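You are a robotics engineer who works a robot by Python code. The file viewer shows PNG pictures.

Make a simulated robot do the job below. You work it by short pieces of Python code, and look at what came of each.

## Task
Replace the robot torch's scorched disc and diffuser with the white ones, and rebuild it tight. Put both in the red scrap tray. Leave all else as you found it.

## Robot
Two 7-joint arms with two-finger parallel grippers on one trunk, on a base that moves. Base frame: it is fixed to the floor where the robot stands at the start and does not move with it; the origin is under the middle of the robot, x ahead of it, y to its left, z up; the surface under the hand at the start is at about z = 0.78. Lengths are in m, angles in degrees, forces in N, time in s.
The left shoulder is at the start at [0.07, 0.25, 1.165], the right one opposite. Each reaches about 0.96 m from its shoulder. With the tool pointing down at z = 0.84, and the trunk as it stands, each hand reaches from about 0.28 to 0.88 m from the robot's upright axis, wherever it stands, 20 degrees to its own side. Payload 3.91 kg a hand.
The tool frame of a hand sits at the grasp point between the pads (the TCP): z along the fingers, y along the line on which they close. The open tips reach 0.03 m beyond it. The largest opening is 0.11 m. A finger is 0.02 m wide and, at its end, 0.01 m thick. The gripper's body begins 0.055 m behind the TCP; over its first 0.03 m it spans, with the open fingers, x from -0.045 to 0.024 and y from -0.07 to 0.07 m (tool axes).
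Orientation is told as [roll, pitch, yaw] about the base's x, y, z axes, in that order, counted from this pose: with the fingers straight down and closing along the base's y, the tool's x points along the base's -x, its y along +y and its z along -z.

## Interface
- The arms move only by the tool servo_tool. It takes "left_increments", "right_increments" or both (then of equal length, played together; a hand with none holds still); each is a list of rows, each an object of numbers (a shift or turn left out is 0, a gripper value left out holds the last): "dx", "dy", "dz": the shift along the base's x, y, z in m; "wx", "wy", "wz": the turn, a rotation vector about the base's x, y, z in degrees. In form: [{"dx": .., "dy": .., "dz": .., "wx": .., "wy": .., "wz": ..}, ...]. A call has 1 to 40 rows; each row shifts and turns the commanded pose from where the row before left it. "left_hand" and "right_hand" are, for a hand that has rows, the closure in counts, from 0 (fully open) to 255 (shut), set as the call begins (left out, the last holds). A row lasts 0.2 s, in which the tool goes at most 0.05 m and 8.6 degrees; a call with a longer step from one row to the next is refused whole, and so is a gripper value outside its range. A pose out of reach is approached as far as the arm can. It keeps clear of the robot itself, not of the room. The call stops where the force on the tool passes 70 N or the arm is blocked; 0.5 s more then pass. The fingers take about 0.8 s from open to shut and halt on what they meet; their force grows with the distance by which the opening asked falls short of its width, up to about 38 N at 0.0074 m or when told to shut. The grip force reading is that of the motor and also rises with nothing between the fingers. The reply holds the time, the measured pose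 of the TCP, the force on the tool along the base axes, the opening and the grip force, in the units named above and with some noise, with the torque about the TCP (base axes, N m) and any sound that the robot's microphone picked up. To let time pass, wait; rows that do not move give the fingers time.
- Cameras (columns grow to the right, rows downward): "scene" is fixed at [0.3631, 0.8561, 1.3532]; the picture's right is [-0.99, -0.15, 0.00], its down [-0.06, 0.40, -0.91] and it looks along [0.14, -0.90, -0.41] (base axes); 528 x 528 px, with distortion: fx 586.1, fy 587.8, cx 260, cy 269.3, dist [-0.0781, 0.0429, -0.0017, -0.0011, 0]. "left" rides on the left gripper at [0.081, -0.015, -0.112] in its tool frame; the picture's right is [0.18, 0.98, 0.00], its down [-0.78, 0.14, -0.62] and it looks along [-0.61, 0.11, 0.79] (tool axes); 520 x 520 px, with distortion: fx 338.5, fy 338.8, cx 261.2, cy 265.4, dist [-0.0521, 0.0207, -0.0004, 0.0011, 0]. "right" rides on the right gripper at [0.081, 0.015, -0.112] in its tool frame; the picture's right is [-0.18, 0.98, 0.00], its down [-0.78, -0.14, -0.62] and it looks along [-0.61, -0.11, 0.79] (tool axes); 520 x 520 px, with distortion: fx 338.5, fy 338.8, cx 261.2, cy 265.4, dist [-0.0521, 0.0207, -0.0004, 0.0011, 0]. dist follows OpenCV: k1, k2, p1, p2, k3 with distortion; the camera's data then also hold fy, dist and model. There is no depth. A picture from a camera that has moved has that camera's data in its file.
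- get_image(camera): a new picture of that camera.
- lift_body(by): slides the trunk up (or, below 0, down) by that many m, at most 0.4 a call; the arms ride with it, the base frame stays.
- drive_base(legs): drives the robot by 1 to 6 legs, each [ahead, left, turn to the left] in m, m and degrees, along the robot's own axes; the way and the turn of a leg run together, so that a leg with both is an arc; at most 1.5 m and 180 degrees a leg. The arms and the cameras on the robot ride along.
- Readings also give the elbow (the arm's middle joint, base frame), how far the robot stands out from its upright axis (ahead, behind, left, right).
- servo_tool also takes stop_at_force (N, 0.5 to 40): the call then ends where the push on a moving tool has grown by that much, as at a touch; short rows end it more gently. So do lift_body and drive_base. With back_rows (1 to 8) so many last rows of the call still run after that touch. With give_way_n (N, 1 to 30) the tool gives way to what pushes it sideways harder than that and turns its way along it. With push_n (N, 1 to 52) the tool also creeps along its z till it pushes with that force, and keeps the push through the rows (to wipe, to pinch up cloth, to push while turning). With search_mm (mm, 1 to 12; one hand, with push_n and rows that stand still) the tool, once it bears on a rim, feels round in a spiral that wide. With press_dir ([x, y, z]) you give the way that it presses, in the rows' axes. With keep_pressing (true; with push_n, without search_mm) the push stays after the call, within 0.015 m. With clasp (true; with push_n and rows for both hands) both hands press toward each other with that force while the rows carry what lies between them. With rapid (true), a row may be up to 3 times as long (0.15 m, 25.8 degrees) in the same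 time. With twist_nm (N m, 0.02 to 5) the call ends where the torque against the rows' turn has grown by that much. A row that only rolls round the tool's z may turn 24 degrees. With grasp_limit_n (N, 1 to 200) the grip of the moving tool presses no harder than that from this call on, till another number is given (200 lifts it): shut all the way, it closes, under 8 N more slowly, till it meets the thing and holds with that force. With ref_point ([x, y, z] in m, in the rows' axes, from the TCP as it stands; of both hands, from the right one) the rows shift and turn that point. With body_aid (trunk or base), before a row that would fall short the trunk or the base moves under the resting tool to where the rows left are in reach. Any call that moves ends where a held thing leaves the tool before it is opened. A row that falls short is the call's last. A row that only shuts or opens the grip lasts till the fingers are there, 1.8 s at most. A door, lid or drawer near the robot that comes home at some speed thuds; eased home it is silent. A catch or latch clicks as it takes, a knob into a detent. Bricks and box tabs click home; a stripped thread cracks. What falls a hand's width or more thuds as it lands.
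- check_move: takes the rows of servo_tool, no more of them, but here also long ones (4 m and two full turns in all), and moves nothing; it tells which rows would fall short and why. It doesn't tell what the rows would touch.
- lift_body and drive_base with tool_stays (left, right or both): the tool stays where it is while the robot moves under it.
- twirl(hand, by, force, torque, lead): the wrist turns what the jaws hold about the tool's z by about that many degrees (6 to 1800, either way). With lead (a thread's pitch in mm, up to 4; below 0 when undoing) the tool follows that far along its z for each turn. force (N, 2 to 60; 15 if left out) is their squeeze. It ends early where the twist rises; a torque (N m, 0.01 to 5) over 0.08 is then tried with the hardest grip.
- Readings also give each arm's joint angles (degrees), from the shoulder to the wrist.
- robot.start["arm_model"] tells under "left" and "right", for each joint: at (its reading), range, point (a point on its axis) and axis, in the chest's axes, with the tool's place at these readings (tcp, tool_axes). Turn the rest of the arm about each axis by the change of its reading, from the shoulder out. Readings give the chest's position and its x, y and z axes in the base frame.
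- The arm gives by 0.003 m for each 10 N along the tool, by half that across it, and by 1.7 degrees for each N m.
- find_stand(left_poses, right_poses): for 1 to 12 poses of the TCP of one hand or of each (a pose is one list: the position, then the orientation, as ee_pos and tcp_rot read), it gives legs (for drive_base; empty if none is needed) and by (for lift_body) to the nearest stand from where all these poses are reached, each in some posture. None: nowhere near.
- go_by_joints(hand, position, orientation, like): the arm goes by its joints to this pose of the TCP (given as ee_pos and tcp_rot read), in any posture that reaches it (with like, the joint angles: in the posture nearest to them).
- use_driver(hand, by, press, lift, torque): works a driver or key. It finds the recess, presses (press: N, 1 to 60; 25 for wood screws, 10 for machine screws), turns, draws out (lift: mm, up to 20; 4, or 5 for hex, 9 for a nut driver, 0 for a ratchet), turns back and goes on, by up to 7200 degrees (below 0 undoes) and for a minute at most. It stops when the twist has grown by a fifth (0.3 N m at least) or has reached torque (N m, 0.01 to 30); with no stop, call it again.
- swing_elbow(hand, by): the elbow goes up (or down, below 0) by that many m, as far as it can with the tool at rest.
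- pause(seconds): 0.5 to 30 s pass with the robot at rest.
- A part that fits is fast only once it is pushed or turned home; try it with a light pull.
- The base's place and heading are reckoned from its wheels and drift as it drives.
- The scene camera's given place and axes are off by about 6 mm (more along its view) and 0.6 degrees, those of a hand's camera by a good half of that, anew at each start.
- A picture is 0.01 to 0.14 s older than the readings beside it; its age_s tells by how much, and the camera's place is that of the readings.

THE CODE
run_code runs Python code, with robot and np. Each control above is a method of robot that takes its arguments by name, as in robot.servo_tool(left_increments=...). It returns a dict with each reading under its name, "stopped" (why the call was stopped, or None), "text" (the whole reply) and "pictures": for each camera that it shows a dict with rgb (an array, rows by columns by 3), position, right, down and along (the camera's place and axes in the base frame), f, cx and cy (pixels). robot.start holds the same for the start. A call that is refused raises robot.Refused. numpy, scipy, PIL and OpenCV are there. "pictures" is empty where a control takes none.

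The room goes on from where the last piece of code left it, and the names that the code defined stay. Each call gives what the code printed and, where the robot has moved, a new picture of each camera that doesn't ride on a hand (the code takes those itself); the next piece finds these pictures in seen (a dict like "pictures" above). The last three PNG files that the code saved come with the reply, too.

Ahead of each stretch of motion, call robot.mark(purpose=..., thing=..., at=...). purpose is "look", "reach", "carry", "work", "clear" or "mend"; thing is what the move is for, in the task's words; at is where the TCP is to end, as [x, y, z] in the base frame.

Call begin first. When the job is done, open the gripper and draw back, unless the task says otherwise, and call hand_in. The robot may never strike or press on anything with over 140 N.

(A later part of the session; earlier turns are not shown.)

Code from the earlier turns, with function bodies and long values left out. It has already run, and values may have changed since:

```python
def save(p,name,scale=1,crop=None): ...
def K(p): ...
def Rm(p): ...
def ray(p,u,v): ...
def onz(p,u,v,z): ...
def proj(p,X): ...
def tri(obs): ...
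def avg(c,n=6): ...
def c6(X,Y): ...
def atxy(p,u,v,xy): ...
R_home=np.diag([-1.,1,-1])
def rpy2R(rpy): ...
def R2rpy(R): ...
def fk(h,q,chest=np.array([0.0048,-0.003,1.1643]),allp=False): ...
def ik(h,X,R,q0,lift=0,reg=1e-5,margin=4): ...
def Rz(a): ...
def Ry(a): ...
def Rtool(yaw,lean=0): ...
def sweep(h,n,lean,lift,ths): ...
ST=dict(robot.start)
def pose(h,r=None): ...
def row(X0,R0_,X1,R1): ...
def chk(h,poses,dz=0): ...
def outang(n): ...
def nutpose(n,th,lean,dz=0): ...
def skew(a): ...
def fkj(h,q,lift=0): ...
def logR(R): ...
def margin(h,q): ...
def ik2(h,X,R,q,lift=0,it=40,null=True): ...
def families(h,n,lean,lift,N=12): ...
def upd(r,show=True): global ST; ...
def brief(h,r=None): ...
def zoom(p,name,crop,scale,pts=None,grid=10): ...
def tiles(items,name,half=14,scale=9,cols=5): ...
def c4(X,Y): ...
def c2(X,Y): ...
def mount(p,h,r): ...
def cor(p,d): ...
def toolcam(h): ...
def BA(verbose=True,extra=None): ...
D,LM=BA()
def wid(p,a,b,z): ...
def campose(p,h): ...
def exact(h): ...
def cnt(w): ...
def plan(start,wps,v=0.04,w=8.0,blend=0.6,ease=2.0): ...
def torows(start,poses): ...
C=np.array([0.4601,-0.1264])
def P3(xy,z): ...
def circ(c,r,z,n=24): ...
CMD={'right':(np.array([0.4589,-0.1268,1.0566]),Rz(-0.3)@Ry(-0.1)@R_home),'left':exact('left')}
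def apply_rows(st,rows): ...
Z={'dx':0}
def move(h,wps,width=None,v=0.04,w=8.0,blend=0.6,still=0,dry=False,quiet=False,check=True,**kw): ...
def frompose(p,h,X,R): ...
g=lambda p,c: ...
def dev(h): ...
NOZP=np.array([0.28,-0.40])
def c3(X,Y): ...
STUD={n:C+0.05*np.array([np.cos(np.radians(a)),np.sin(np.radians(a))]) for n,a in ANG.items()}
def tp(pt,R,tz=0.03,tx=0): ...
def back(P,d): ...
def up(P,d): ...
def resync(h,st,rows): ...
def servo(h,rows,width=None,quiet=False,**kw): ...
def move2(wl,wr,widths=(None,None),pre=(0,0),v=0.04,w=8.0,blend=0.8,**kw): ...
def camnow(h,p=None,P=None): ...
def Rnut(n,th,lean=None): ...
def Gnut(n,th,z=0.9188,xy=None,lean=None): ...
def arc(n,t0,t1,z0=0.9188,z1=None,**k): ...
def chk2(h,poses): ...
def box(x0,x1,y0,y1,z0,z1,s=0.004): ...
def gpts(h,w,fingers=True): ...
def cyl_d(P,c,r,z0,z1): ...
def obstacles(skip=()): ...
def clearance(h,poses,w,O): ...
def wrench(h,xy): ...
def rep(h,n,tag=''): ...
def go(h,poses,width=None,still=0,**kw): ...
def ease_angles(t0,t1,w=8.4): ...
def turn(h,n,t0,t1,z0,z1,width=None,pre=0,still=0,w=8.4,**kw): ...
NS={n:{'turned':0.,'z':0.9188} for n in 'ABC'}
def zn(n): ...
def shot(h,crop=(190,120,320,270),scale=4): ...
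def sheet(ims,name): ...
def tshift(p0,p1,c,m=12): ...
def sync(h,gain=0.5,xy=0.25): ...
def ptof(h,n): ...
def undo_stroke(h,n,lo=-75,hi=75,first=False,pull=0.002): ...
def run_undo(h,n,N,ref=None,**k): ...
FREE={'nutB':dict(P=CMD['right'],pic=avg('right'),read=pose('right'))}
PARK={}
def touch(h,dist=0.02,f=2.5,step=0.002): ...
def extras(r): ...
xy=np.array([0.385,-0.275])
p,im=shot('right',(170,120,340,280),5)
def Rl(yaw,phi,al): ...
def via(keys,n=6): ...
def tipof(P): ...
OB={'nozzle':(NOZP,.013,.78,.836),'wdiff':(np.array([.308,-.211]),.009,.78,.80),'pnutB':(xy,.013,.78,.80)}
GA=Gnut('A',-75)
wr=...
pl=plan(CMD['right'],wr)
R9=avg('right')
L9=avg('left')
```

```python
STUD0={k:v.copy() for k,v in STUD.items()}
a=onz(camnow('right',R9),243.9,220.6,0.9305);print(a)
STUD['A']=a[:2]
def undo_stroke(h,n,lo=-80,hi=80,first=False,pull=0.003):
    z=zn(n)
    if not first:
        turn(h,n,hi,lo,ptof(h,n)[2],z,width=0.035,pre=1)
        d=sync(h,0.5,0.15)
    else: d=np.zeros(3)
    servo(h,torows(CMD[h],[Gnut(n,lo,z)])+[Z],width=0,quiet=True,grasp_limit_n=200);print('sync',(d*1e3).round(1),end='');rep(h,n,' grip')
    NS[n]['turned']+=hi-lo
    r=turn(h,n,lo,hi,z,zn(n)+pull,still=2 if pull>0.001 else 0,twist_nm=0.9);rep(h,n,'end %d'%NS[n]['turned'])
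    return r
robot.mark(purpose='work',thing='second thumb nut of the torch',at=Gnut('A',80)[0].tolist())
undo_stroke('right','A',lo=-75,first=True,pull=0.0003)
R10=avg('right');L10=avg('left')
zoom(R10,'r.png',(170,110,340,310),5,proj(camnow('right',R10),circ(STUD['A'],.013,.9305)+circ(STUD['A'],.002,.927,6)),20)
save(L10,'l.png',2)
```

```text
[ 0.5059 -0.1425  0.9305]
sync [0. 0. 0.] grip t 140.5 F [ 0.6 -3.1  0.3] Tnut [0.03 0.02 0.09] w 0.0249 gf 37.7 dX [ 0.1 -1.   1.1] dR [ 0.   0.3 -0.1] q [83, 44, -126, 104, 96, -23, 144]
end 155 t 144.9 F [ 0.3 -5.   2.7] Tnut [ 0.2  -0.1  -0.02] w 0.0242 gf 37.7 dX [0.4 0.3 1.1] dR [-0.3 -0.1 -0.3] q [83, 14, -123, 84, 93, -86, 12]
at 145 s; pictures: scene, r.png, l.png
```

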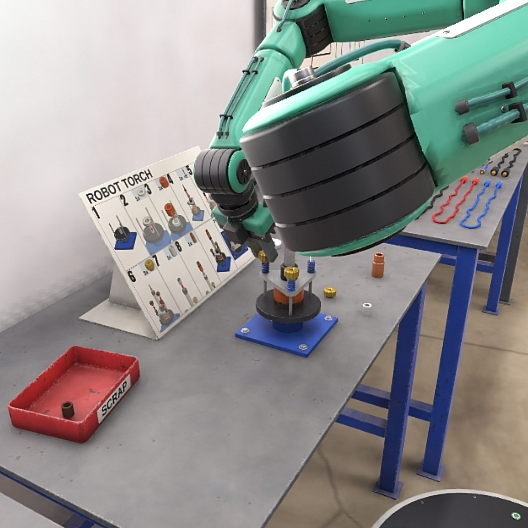

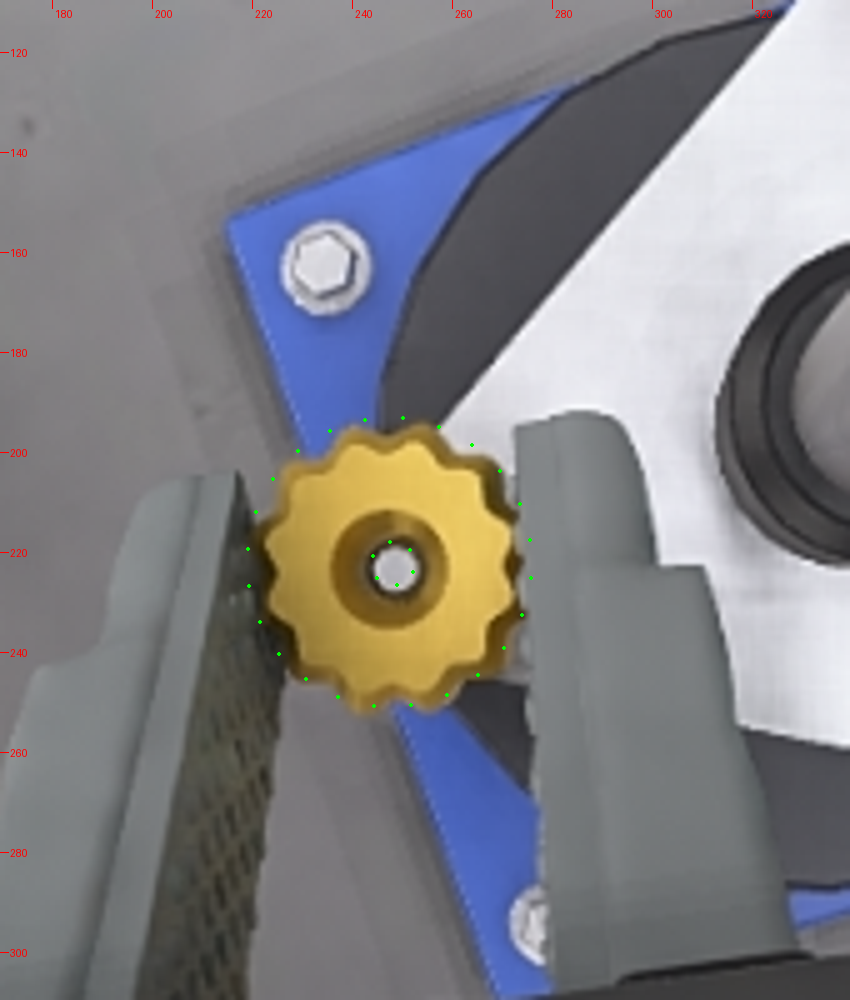

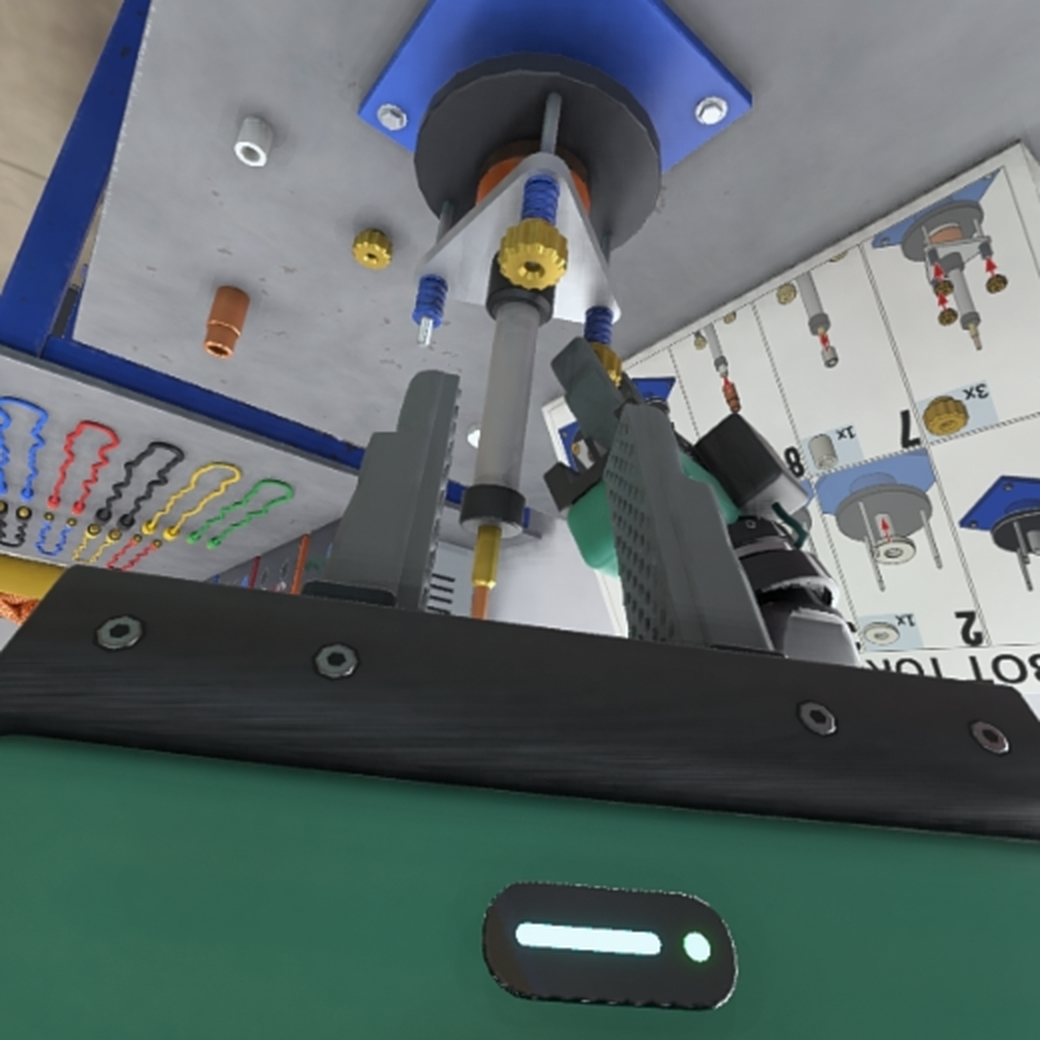

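```python
STUD['A']=np.array([0.506,-0.1431])
def run_undo(h,n,N,**k):
    o='left' if h=='right' else 'right'
    for i in range(N):
        r=undo_stroke(h,n,**k)
        if r['stopped'] or ST[h+'_contact_force'][2]>-2.0: break
    p,im=shot(h,(200,130,300,270) if h=='right' else (220,130,320,270),5);im.save('r.png');save(avg(o,3),'l.png',2)
run_undo('right','A',7,pull=0.003)
```

```text
sync [-0.2 -0.7  0.7] grip t 151.8 F [ 1.4 -0.2 -0.2] Tnut [-0.02  0.02 -0.03] w 0.0258 gf 37.9 dX [ 1.2 -0.9  0.4] dR [ 0.2  0.4 -0.2] q [80, 46, -122, 106, 86, -25, 156]
end 315 t 156.6 F [ 2.3 -0.4 -6.2] Tnut [ 0.01 -0.08  0.  ] w 0.0258 gf 37.5 dX [ 0.2  1.1 -2.5] dR [-0.2 -0.3 -0.1] q [82, 14, -122, 85, 91, -87, 12]
sync [-1.  -0.6  0.2] grip t 163.3 F [ 1.1 -0.5  0.9] Tnut [0.01 0.06 0.03] w 0.0249 gf 38.3 dX [-0.3 -0.5  0.1] dR [ 0.3 -0.1 -0.4] q [81, 46, -122, 106, 85, -24, 157]
end 475 t 168.2 F [  4.2   1.8 -10.1] Tnut [-0.12 -0.04  0.01] w 0.0243 gf 38.0 dX [-0.2  0.4 -1.4] dR [-0.  -0.3 -0. ] q [82, 15, -121, 85, 91, -88, 12]
sync [-0.8  0.  -1.3] grip t 174.9 F [ 0.7 -0.9 -0.3] Tnut [ 0.01 -0.    0.03] w 0.0257 gf 37.9 dX [ 0.   0.2 -1.9] dR [ 0.2  0.3 -0.2] q [79, 47, -120, 106, 85, -26, 156]
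end 635 t 179.8 F [ 1.7 -1.5 -6. ] Tnut [ 0.03 -0.   -0.01] w 0.0257 gf 37.7 dX [ 0.2 -0.4 -3.1] dR [-0.1 -0.2 -0.3] q [82, 14, -121, 85, 91, -87, 12]
sync [-0.4  0.9  0.2] grip t 186.3 F [ 2.3  1.  -0.8] Tnut [0.02 0.01 0.01] w 0.0248 gf 37.2 dX [ 0.7 -0.3  0.5] dR [ 0.2  0.4 -0.1] q [80, 46, -122, 106, 85, -24, 156]
end 795 t 191.2 F [  1.4   0.1 -10.2] Tnut [-0.16 -0.   -0.04] w 0.0241 gf 37.9 dX [ 0.   0.5 -1.6] dR [-0.1 -0.4 -0.3] q [82, 14, -122, 85, 91, -87, 13]
sync [-0.3  0.2 -0.6] grip t 198.2 F [ 0.3  1.1 -0.5] Tnut [ 0.    0.01 -0.02] w 0.0259 gf 37.8 dX [ 1.  -0.  -0.5] dR [-0.   0.4 -0.3] q [80, 46, -121, 106, 85, -25, 156]
end 955 t 203.0 F [  1.5  -0.8 -10.1] Tnut [-0.07  0.08 -0.03] w 0.0259 gf 37.5 dX [-0.3  0.9 -3.6] dR [-0.1 -0.3 -0.3] q [82, 14, -121, 85, 91, -87, 13]
sync [-0.9  1.  -1.1] grip t 209.8 F [-1.3  0.8 -0.4] Tnut [-0.05 -0.01 -0.01] w 0.0247 gf 38.2 dX [ 0.  -0.  -0.9] dR [ 0.3  0.5 -0.3] q [81, 46, -123, 106, 86, -24, 156]
end 1115 t 214.6 F [ 0.1 -0.6 -1. ] Tnut [ 0.03 -0.01  0.  ] w 0.0242 gf 38.0 dX [-0.5  0.6 -1.1] dR [-0.3  0.1 -0.4] q [82, 14, -121, 84, 91, -88, 12]
at 215 s; pictures: scene, r.png, l.png
```

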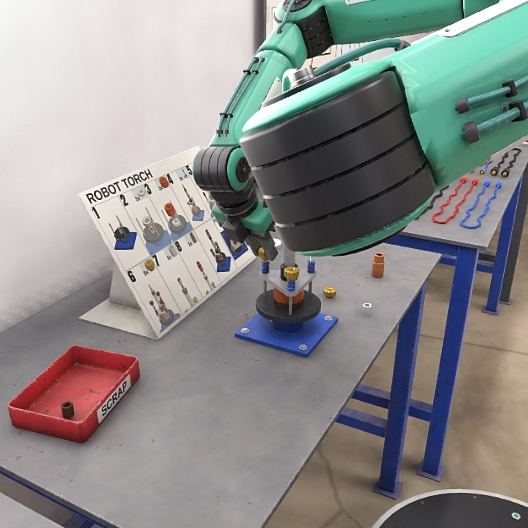

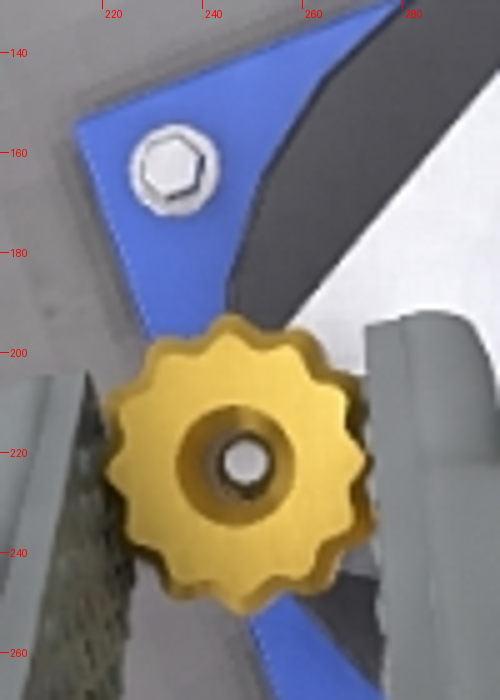

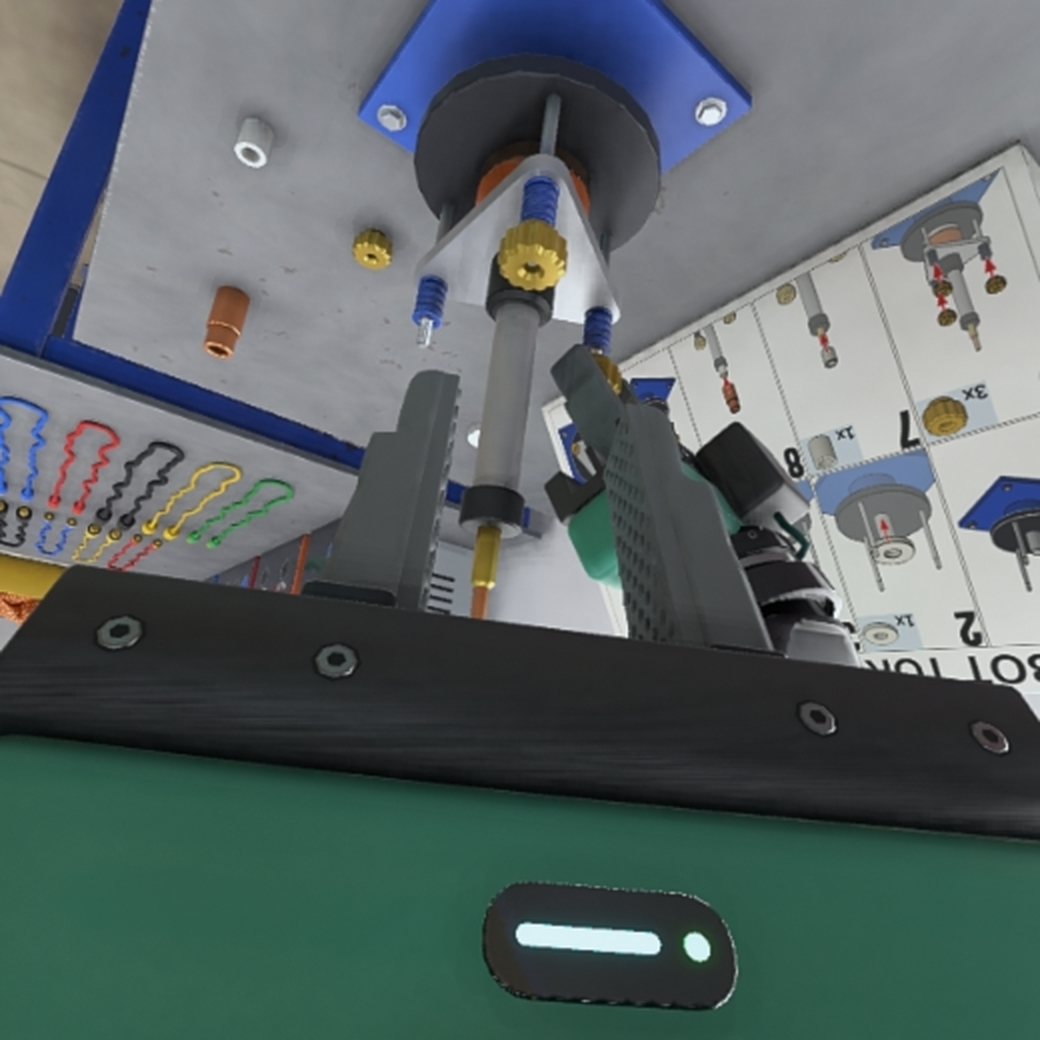

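```python
ce1=(LM['ch2']-LM['ch1']);cl=np.linalg.norm(ce1);ce1/=cl;ce2=LM['ch3']-LM['ch2'];ce2-=ce1*(ce2@ce1);chh=np.linalg.norm(ce2);ce2/=chh;cn=np.cross(ce1,ce2)
def chart_d(W):
    d=W-LM['ch1'];a=d@ce1;b=d@ce2;c=d@cn
    return np.sqrt(np.maximum(0,np.maximum(-a,a-cl))**2+np.maximum(0,np.maximum(-b,b-chh))**2+c**2)
def clearance(h,poses,w,O,thr=40):
    G=gpts(h,w);out={}
    for P in poses:
        W=P[0]+G@P[1].T
        for k,o in O.items(): out[k]=min(out.get(k,9),cyl_d(W,*o).min())
        out['table']=min(out.get('table',9),W[:,2].min()-.78);out['chart']=min(out.get('chart',9),chart_d(W).min())
    return {k:round(float(v)*1000,1) for k,v in out.items() if v*1000<thr}
FREE['nutA']=dict(P=CMD['right'],pic=avg('right'),read=pose('right'))
xy=np.array([0.485,-0.295])
robot.mark(purpose='carry',thing='second thumb nut of the torch',at=Gnut('A',-10,.787,xy)[0].tolist())
r=servo('right',[{'dz':.004}]*3,stop_at_force=6)
assert not r['stopped']
wr=[(*up(CMD['right'],0.02),0.012),Gnut('A',55,.965,[.525,-.18]),Gnut('A',15,.94,[.50,-.275]),Gnut('A',-10,.86,xy),(*Gnut('A',-10,.797,xy),0.022)]
cl_=clearance('right',plan(CMD['right'],wr,.035),.025,{**obstacles(['nutA']),**OB});print(cl_);assert min(cl_.values())>5
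move('right',wr,v=0.035)
touch('right')
p,im=shot('right',(170,120,340,280),5);im.save('r.png');print(ptof('right','A'),tshift(FREE['nutA']['pic'],p,(228,200,266,245)))
PARK['nutA']=dict(P=CMD['right'],xy=xy,pic=p,read=pose('right'));OB['pnutA']=(xy,.013,.78,.80)
```

```text
R t 216.3 X [0.5117, -0.1308, 0.9624] rpy [-0.4, 32.2, 59.7] F [0.1, 0.0, -1.0] T [0.04, -0.02, -0.01] w 0.0242 gf 38.5 q [83, 15, -121, 86, 92, -88, 13] 
{'tube': 8.9, 'hub': 25.8, 'collar': 14.9, 'tip': 25.5, 'table': 13.3}
R t 220.4 X [0.4958, -0.302, 0.8231] rpy [0.1, 32.0, -30.3] F [1.3, 0.3, -1.2] T [0.01, -0.02, 0.01] w 0.0242 gf 37.7 q [65, 40, -114, 70, 115, -64, 48] 
   cmd [ 0.4966 -0.3017  0.824 ] [ -0.  32. -30.] read-cmd [-0.8 -0.3 -0.9] cam-cmd [-1.2 -1.8 -0.5] rot [ 0.07 -0.04 -0.35] [ 0.11 -0.12 -0.34]
  >> ["stopped in row 7 (right hand): the force on the tool changed by as much as was asked; the commanded pose now lies on the row's line, as far along as the tool got"]
R t 222.3 X [0.4983, -0.3021, 0.8138] rpy [-0.1, 32.1, -30.5] F [-0.2, 1.1, -0.5] T [0.02, -0.01, -0.01] w 0.0242 gf 37.7 q [64, 39, -114, 68, 117, -63, 46] 
[ 0.485  -0.295   0.7862] [0.05 0.09 0.78]
at 222 s; pictures: scene, r.png
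```

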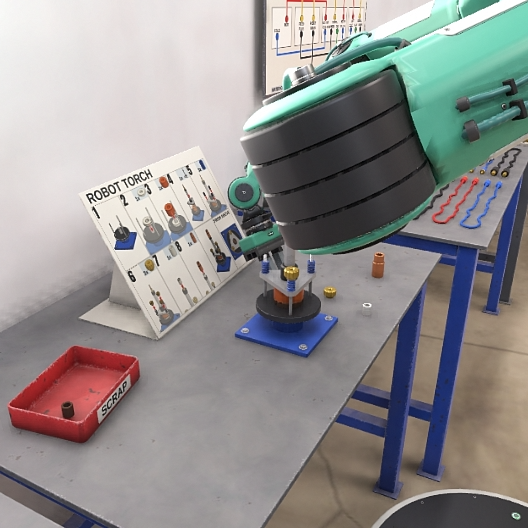

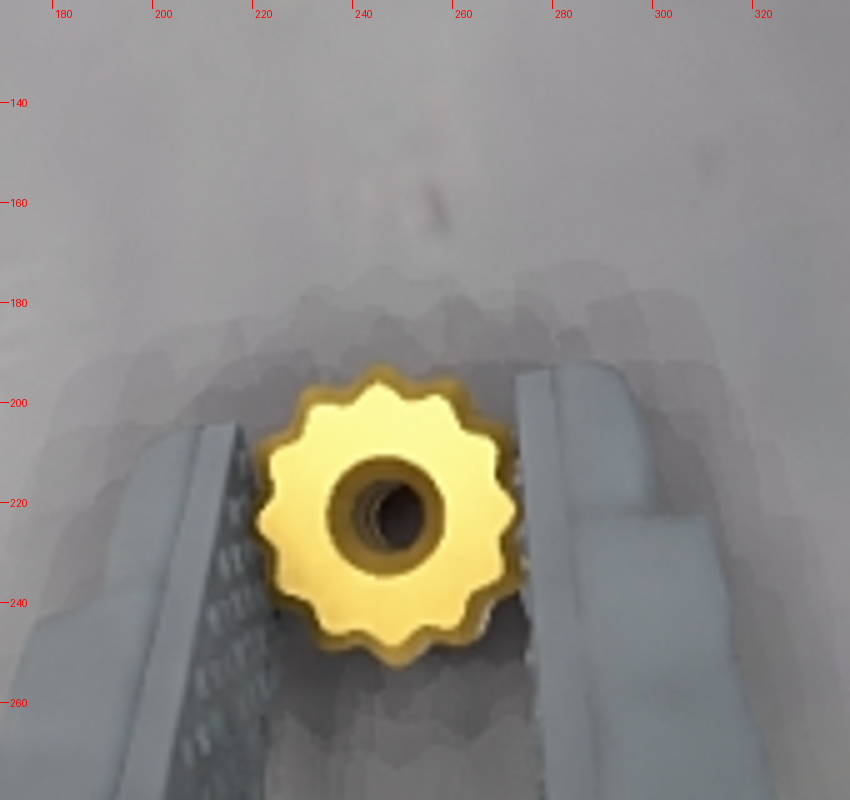

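```python
wl=[back(Gnut('C',-45),.07),back(Gnut('C',-80),.03),(*Gnut('C',-80),0.012)]
print(clearance('left',plan(CMD['left'],wl),.038,obstacles()))
c=chk2('left',wl[:2]+arc('C',-80,80)+arc('C',80,-80)[1:-1]) if False else chk2('left',[w_[:2] for w_ in wl[:2]]+arc('C',-80,80)+arc('C',80,-80)[1:-1]);print(c)
assert 'every row' in c
WAITR=tp([.515,-.245,.94],Rnut('A',-20))
robot.mark(purpose='reach',thing='third thumb nut of the torch',at=Gnut('C',-80)[0].tolist())
move2(wl,[(*up(CMD['right'],0.03),0.015),WAITR],widths=(0.038,0.038),pre=(0,2))
L11=avg('left');R11=avg('right')
zoom(L11,'l.png',(180,110,350,310),5,proj(camnow('left',L11),circ(STUD['C'],.013,.9305)+circ(STUD['C'],.007,.889,12)),20)
save(R11,'r.png',2)
```

```text
{'tube': 6.1, 'hub': 7.6, 'collar': 10.5, 'tip': 19.0, 'plate': 25.8, 'nutA': 29.3, 'nutC': 5.5}
every row is in reach
L t 226.4 X [0.4638, -0.0715, 0.9449] rpy [-0.5, -34.8, -159.6] F [0.4, 0.3, 0.7] T [0.04, -0.01, 0.0] w 0.0377 gf 0.0 q [66, 9, -99, 75, 105, -75, -99] 
   cmd [ 0.4653 -0.0721  0.9451] [   0.  -35. -160.] read-cmd [-1.5  0.6 -0.2] cam-cmd [-2.3  1.6  1.1] rot [ 0.45 -0.05  0.11] [ 0.35 -0.    0.22]
R t 226.4 X [0.5282, -0.2556, 0.9656] rpy [-0.2, 31.9, -40.3] F [-0.8, -0.1, 0.3] T [0.0, 0.02, 0.01] w 0.0382 gf 0.1 q [78, 45, -112, 85, 118, -67, 68] 
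   cmd [ 0.5272 -0.2552  0.9654] [ -0.  32. -40.] read-cmd [ 1.  -0.4  0.2] cam-cmd [ 0.2 -0.8  0.3] rot [-0.19  0.03 -0.19] [-0.21  0.02 -0.31]
at 226 s; pictures: scene, l.png, r.png
```

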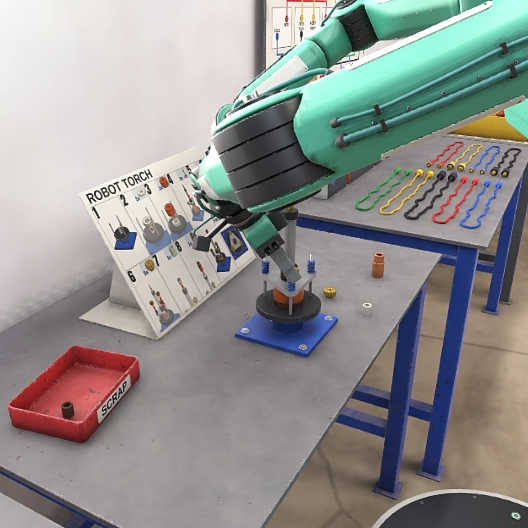

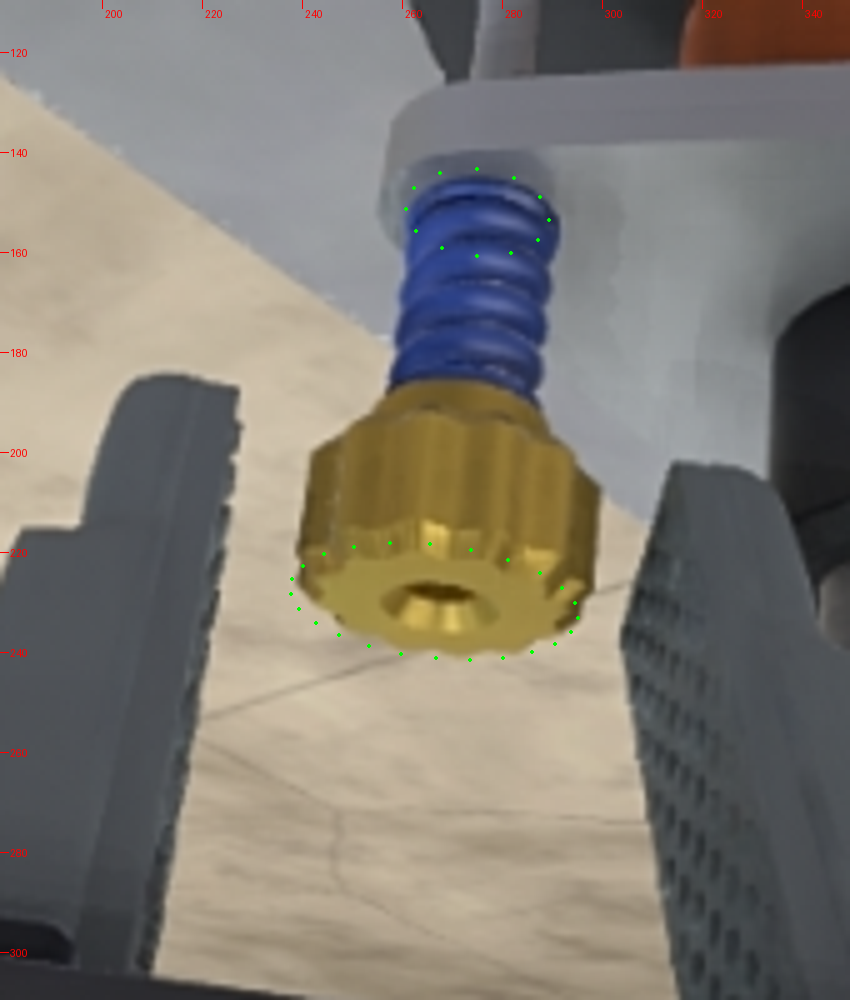

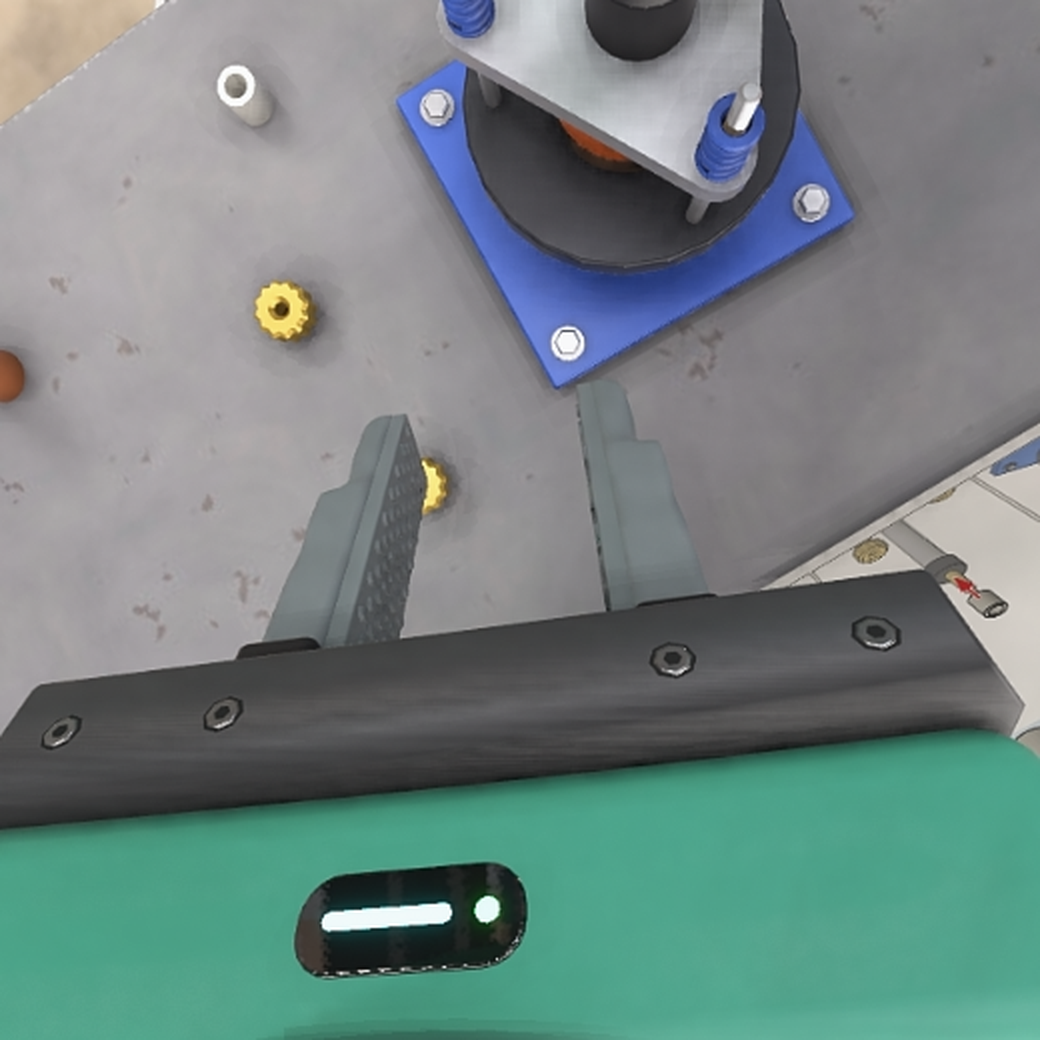

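```python
STUD['C']=STUD0['C']+np.array([.001,-.0003])
robot.mark(purpose='work',thing='third thumb nut of the torch',at=Gnut('C',80)[0].tolist())
undo_stroke('left','C',first=True,pull=0.0003)
L12=avg('left')
zoom(L12,'l.png',(180,110,350,310),5,proj(camnow('left',L12),circ(STUD['C'],.013,.931)+circ(STUD['C'],.007,.889,12)),20)
```

```text
sync [0. 0. 0.] grip t 226.9 F [-1.1 -1.9  0.4] Tnut [-0.04  0.    0.01] w 0.0256 gf 38.5 dX [-2.7  1.2  1.1] dR [0.4 0.  0.1] q [66, 9, -99, 75, 105, -75, -99]
end 160 t 231.6 F [-0.3 -4.1  0.7] Tnut [ 0.03  0.   -0.03] w 0.0256 gf 37.9 dX [-1.8  0.5 -0. ] dR [-0.1 -0.   0.1] q [33, 9, -81, 105, -1, -96, 81]
at 232 s; pictures: scene, l.png
```

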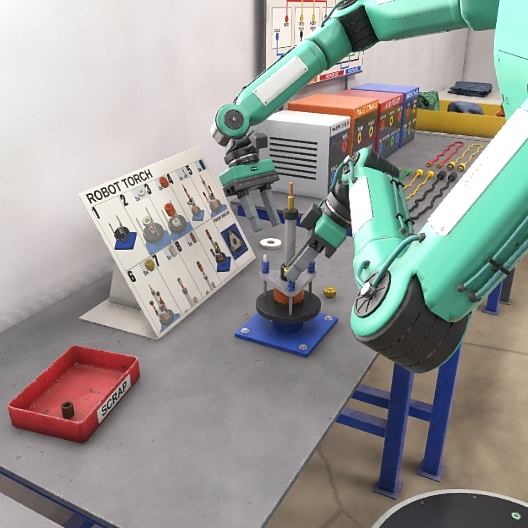

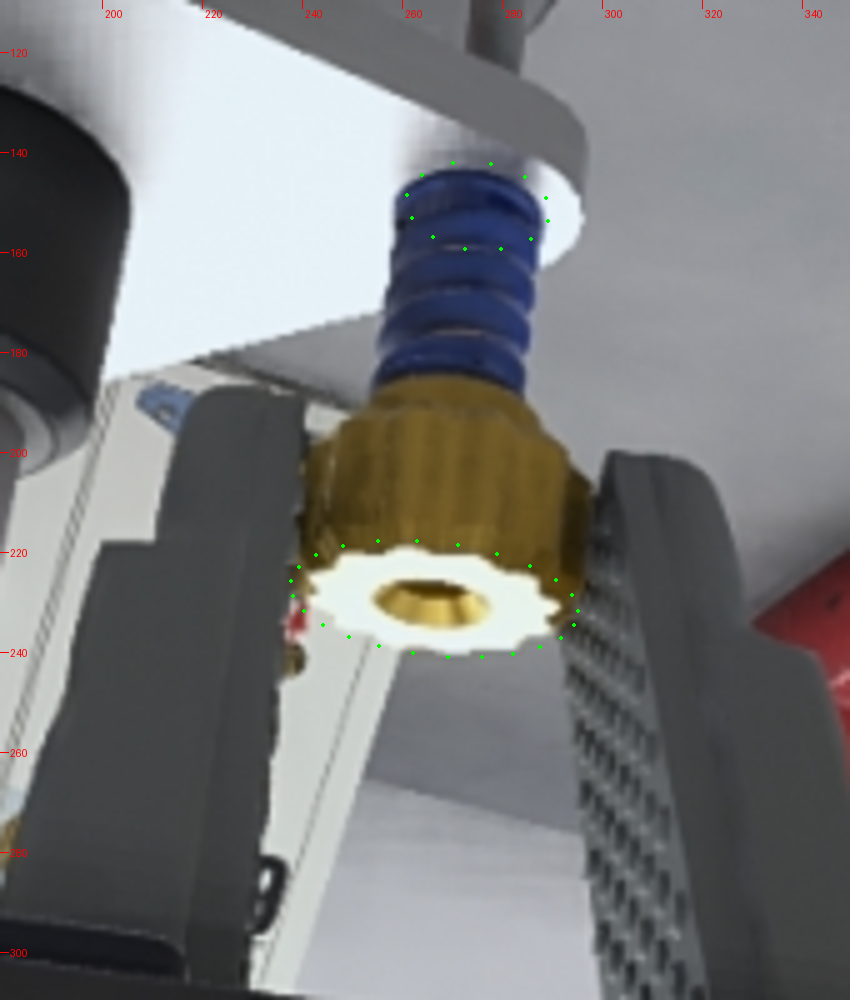

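```python
STUD['C']=STUD['C']+np.array([-.0001,-.00045])
def undo_stroke(h,n,lo=-80,hi=80,first=False,pull=0.003):
    z=zn(n)
    if not first:
        turn(h,n,hi,lo,ptof(h,n)[2],z,width=0.035,pre=1)
        d=sync(h,0.4,0.0)
    else: d=np.zeros(3)
    servo(h,torows(CMD[h],[Gnut(n,lo,z)])+[Z],width=0,quiet=True,grasp_limit_n=200);print('sync',(d*1e3).round(1),end='');rep(h,n,' grip')
    NS[n]['turned']+=hi-lo
    r=turn(h,n,lo,hi,z,zn(n)+pull,still=2 if pull>0.001 else 0,twist_nm=0.9);rep(h,n,'end %d'%NS[n]['turned'])
    return r
run_undo('left','C',7,pull=0.003)
```

```text
sync [-1.1  1.2  0.3] grip t 238.2 F [-0.3  3.4  1.5] Tnut [-0.04 -0.01  0.01] w 0.0253 gf 37.8 dX [-1.3  0.9  0.2] dR [ 0.4 -0.2 -0.1] q [68, 9, -101, 75, 107, -74, -99]
end 320 t 243.0 F [ -5.1  -2.6 -11.1] Tnut [-0.01 -0.07 -0.  ] w 0.0239 gf 38.0 dX [-2.   1.6 -4. ] dR [-0.1  0.5  0.4] q [35, 9, -83, 105, 1, -96, 83]
sync [-1.8  2.2 -0.9] grip t 249.9 F [ 0.8 -0.7  0.7] Tnut [ 0.02 -0.   -0.03] w 0.0257 gf 38.0 dX [-1.   1.5 -1.5] dR [ 0.5 -0.  -0.2] q [69, 8, -103, 75, 109, -72, -100]
end 480 t 254.9 F [-5.8 -3.  -6.7] Tnut [ 0.02 -0.02 -0.03] w 0.0257 gf 37.9 dX [-1.   1.2 -3.1] dR [-0.2  0.7  0.3] q [37, 9, -85, 105, 3, -96, 86]
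sync [-1.4  1.5 -0.6] grip t 261.6 F [-0.5  1.6  0.8] Tnut [-0.01 -0.04  0.  ] w 0.0252 gf 38.0 dX [-1.6  1.2 -1. ] dR [ 0.5 -0.   0.1] q [70, 8, -105, 75, 111, -71, -100]
end 640 t 266.5 F [-5.4 -2.7 -9.8] Tnut [ 0.07 -0.04 -0.03] w 0.0242 gf 38.1 dX [-1.   1.  -2.2] dR [-0.2  0.7  0.3] q [39, 9, -87, 105, 5, -96, 88]
sync [-1.   1.6 -0.3] grip t 273.2 F [ 0.6 -0.8 -0.2] Tnut [ 0.02  0.04 -0.06] w 0.0257 gf 37.6 dX [-0.7  1.1 -1.3] dR [0.3 0.  0.1] q [71, 8, -106, 75, 112, -70, -101]
end 800 t 278.1 F [ -2.2  -1.5 -10. ] Tnut [-0.    0.05 -0.03] w 0.0257 gf 37.5 dX [-1.4  1.  -4.3] dR [-0.1  0.6  0.1] q [41, 9, -89, 105, 6, -96, 90]
sync [-1.4  1.6 -0.8] grip t 284.9 F [-0.8  1.6  0. ] Tnut [-0.03 -0.02  0.01] w 0.0251 gf 37.9 dX [-0.6  0.6 -1.7] dR [ 0.4 -0.1  0.2] q [72, 8, -108, 75, 114, -69, -101]
end 960 t 289.8 F [-2.9 -4.1 -9.6] Tnut [ 0.32  0.03 -0.07] w 0.0242 gf 37.9 dX [-0.9  0.9 -4. ] dR [-0.2  0.8  0.3] q [43, 9, -90, 105, 8, -96, 92]
sync [-2.2  0.3 -1.2] grip t 296.6 F [0.4 0.6 0. ] Tnut [-0.   -0.06 -0.02] w 0.0257 gf 38.1 dX [-2.7  0.5 -2.1] dR [ 0.5  0.2 -0. ] q [74, 7, -111, 75, 117, -68, -102]
end 1120 t 301.4 F [-1.7 -0.3 -1.1] Tnut [ 0.01  0.01 -0.01] w 0.0257 gf 38.3 dX [-1.6  1.2 -2. ] dR [-0.3  0.4  0.3] q [43, 9, -91, 106, 8, -96, 92]
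at 301 s; pictures: scene, r.png, l.png
```

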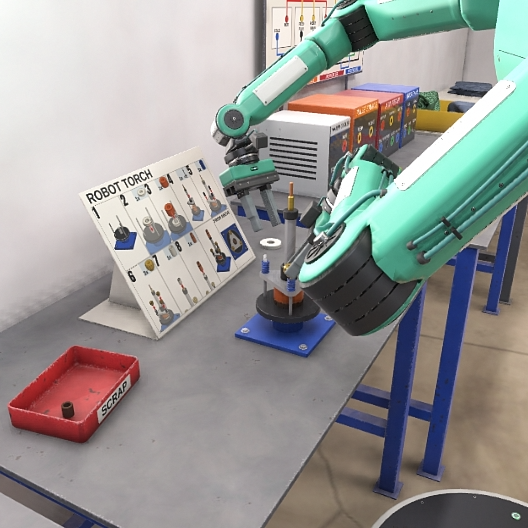

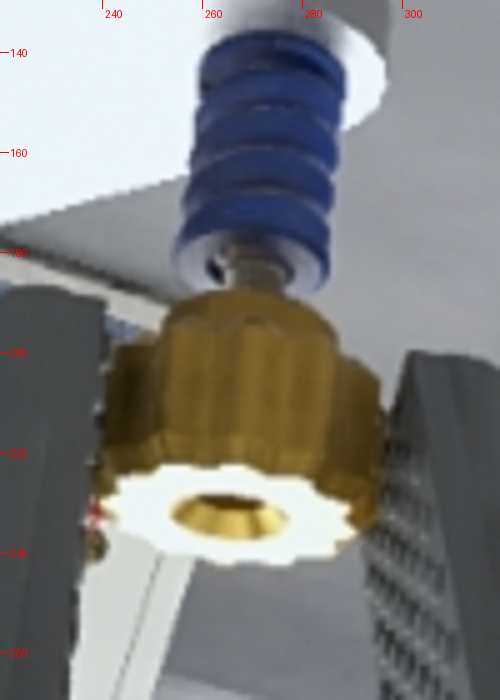

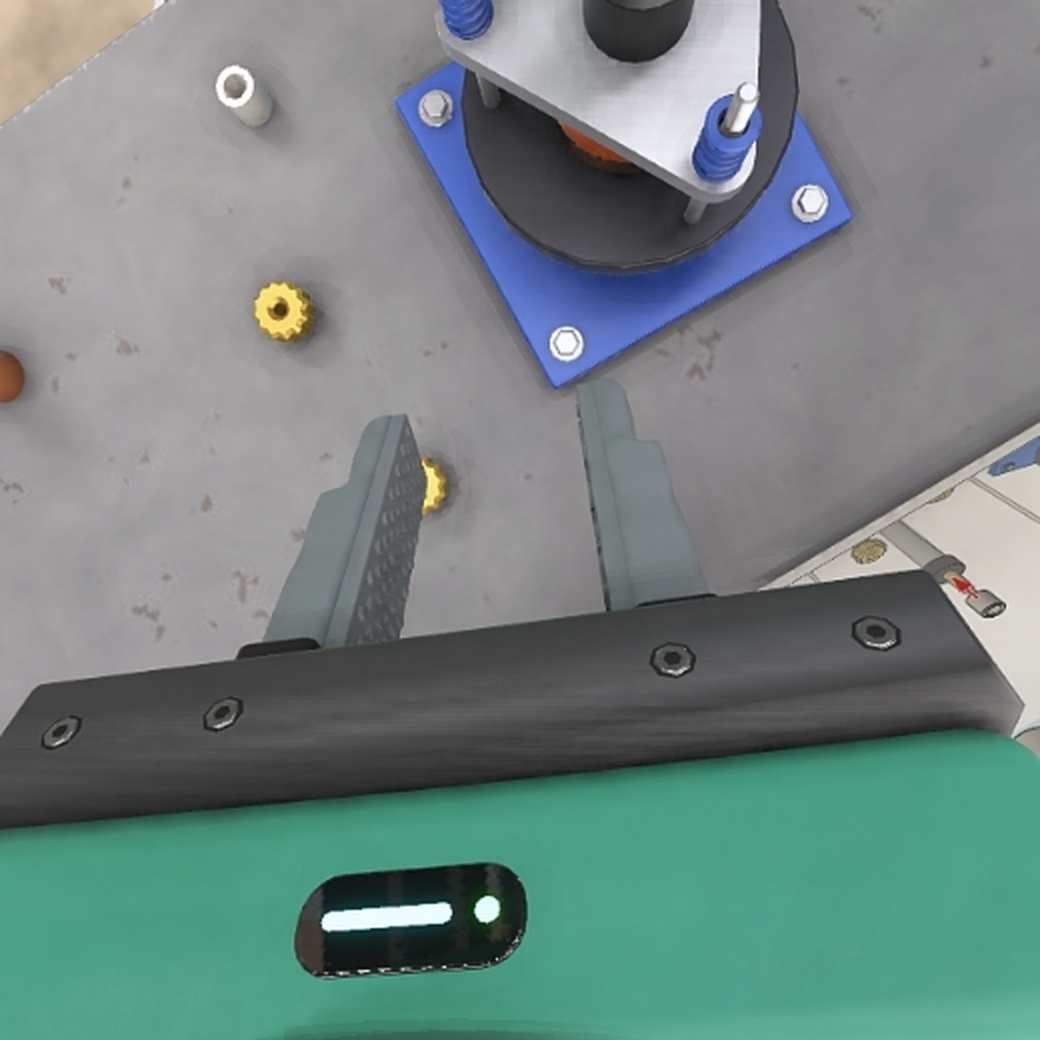

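```python
FREE['nutC']=dict(P=CMD['left'],pic=avg('left'),read=pose('left'))
xy=np.array([0.445,0.025])
robot.mark(purpose='carry',thing='third thumb nut of the torch',at=Gnut('C',50,.787,xy)[0].tolist())
wl=[(*up(CMD['left'],0.012),0.007),(*up(CMD['left'],0.03),0.013),Gnut('C',62,.945,[.445,-.01]),Gnut('C',50,.86,xy),(*Gnut('C',50,.797,xy),0.022)]
cl_=clearance('left',plan(CMD['left'],wl,.035),.025,{**obstacles(['nutC']),**OB});print(cl_);assert min(cl_.values())>5
move('left',wl,v=0.035)
touch('left')
p,im=shot('left',(180,120,350,280),5);im.save('l.png');print(ptof('left','C'),tshift(FREE['nutC']['pic'],p,(248,200,286,240)))
PARK['nutC']=dict(P=CMD['left'],xy=xy,pic=p,read=pose('left'));OB['pnutC']=(xy,.013,.78,.80)
```

```text
{'tube': 9.7, 'hub': 15.8, 'collar': 12.0, 'tip': 17.9, 'plate': 33.6, 'nutB': 37.7, 'table': 13.0}
L t 304.4 X [0.4311, 0.0336, 0.8228] rpy [-0.5, -34.8, -29.6] F [-0.1, 0.3, -0.7] T [0.04, 0.01, 0.01] w 0.0257 gf 37.9 q [42, 30, -101, 103, 2, -55, 75] 
   cmd [0.4322 0.0324 0.8233] [ -0. -35. -30.] read-cmd [-1.1  1.2 -0.5] cam-cmd [-1.2  2.3  0.2] rot [-0.26  0.38  0.11] [-0.22  0.34  0.05]
  >> ["stopped in row 7 (left hand): the force on the tool changed by as much as was asked; the commanded pose now lies on the row's line, as far along as the tool got"]
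L t 306.4 X [0.4304, 0.0341, 0.8136] rpy [-0.5, -34.8, -29.5] F [-0.3, 0.4, -0.2] T [0.0, 0.02, 0.01] w 0.0257 gf 37.9 q [41, 29, -101, 101, 2, -54, 75] 
[0.445  0.025  0.7867] [ 0.46 -0.06  0.96]
at 306 s; pictures: scene, l.png
```

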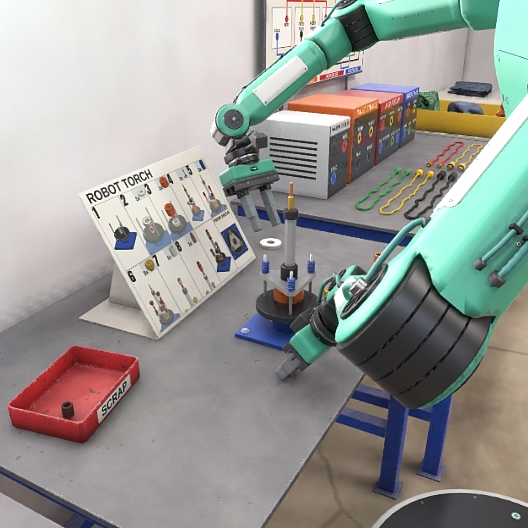

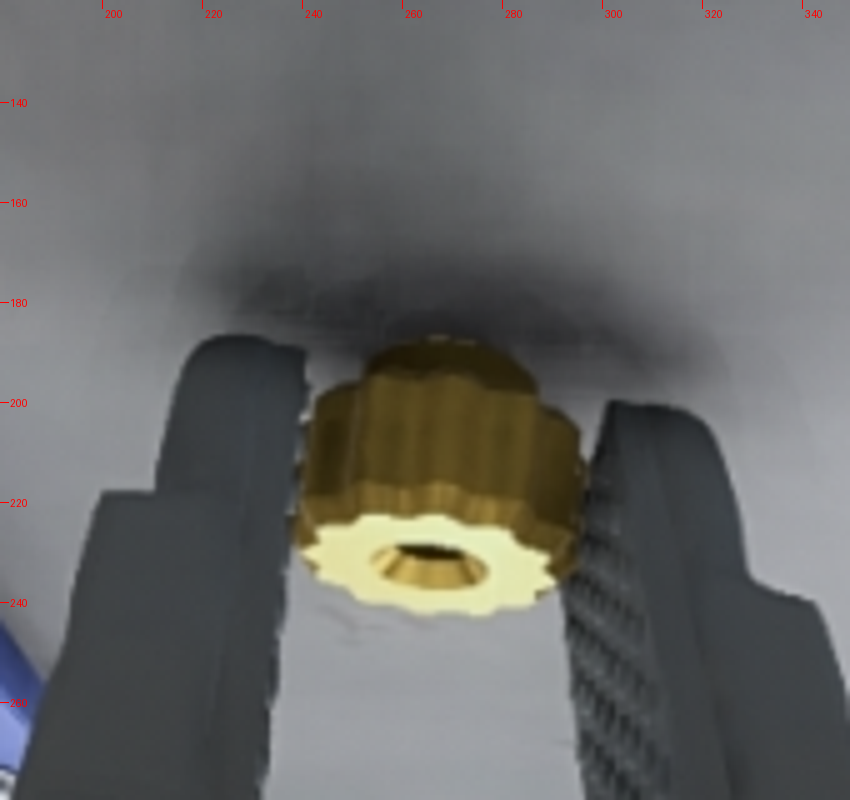

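```python
ZS=0.897
GsC=Gnut('C',20,ZS);GsA=Gnut('A',-20,ZS)
def obst2(skip=()):
    O={'tube':(C,.010,.89,1.01),'hub':(C,.016,.889,.914),'collar':(C,.0135,1.005,1.022),'tip':(C,.005,1.02,1.073),'plate':(C,.062,.88,.889)}
    for n in 'ABC': O['spr'+n]=(STUD[n],.0078,.889,.913);O['stud'+n]=(STUD[n],.003,.83,.928)
    return {k:v for k,v in {**O,**OB}.items() if k not in skip}
wl=[(*up(CMD['left'],0.03),0.015),Gnut('C',35,.92,[.44,.0]),back(GsC,.04),(*GsC,0.012)]
wr=[back(GsA,.05),(*GsA,0.012)]
print(clearance('left',plan(CMD['left'],wl),.036,obst2()),clearance('right',plan(CMD['right'],wr),.030,obst2()))
robot.mark(purpose='reach',thing='springs of the torch',at=GsC[0].tolist())
move2(wl,wr,widths=(0.036,0.030),pre=(2,4),v=0.035)
L13=avg('left');R13=avg('right')
zoom(L13,'l.png',(180,110,350,310),5,proj(camnow('left',L13),circ(STUD['C'],.0075,.912,12)+circ(STUD['C'],.0075,.889,12)+circ(STUD['C'],.002,.927,6)),20)
zoom(R13,'r.png',(170,110,340,310),5,proj(camnow('right',R13),circ(STUD['A'],.0075,.912,12)+circ(STUD['A'],.002,.927,6)),20)
```

```text
{'tube': 25.2, 'hub': 19.2, 'plate': 4.0, 'sprC': 10.2, 'studC': 15.0, 'pnutC': 5.0, 'table': 6.3} {'tube': 24.9, 'hub': 18.9, 'tip': 22.0, 'plate': 4.3, 'sprA': 7.2, 'studA': 12.0}
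L t 309.9 X [0.4431, -0.0644, 0.9227] rpy [-0.4, -34.5, -59.3] F [0.3, 0.4, 0.8] T [-0.03, 0.0, 0.02] w 0.0358 gf 0.0 q [60, 22, -106, 107, 28, -47, 47] 
   cmd [ 0.4449 -0.0651  0.9233] [ -0. -35. -60.] read-cmd [-1.8  0.7 -0.6] cam-cmd [-0.5  2.8 -0.1] rot [0.27 0.54 0.47] [0.28 0.47 0.45]
R t 309.9 X [0.5169, -0.1498, 0.9246] rpy [-0.3, 32.1, -40.4] F [-0.6, 0.4, 0.1] T [-0.01, 0.01, 0.02] w 0.0304 gf 0.2 q [74, 34, -112, 84, 116, -61, 76] 
   cmd [ 0.5162 -0.1517  0.924 ] [ -0.  32. -40.] read-cmd [0.7 1.9 0.6] cam-cmd [-0.4  0.5  0.2] rot [-0.13  0.24 -0.24] [-0.15  0.16 -0.2 ]
at 310 s; pictures: scene, l.png, r.png
```

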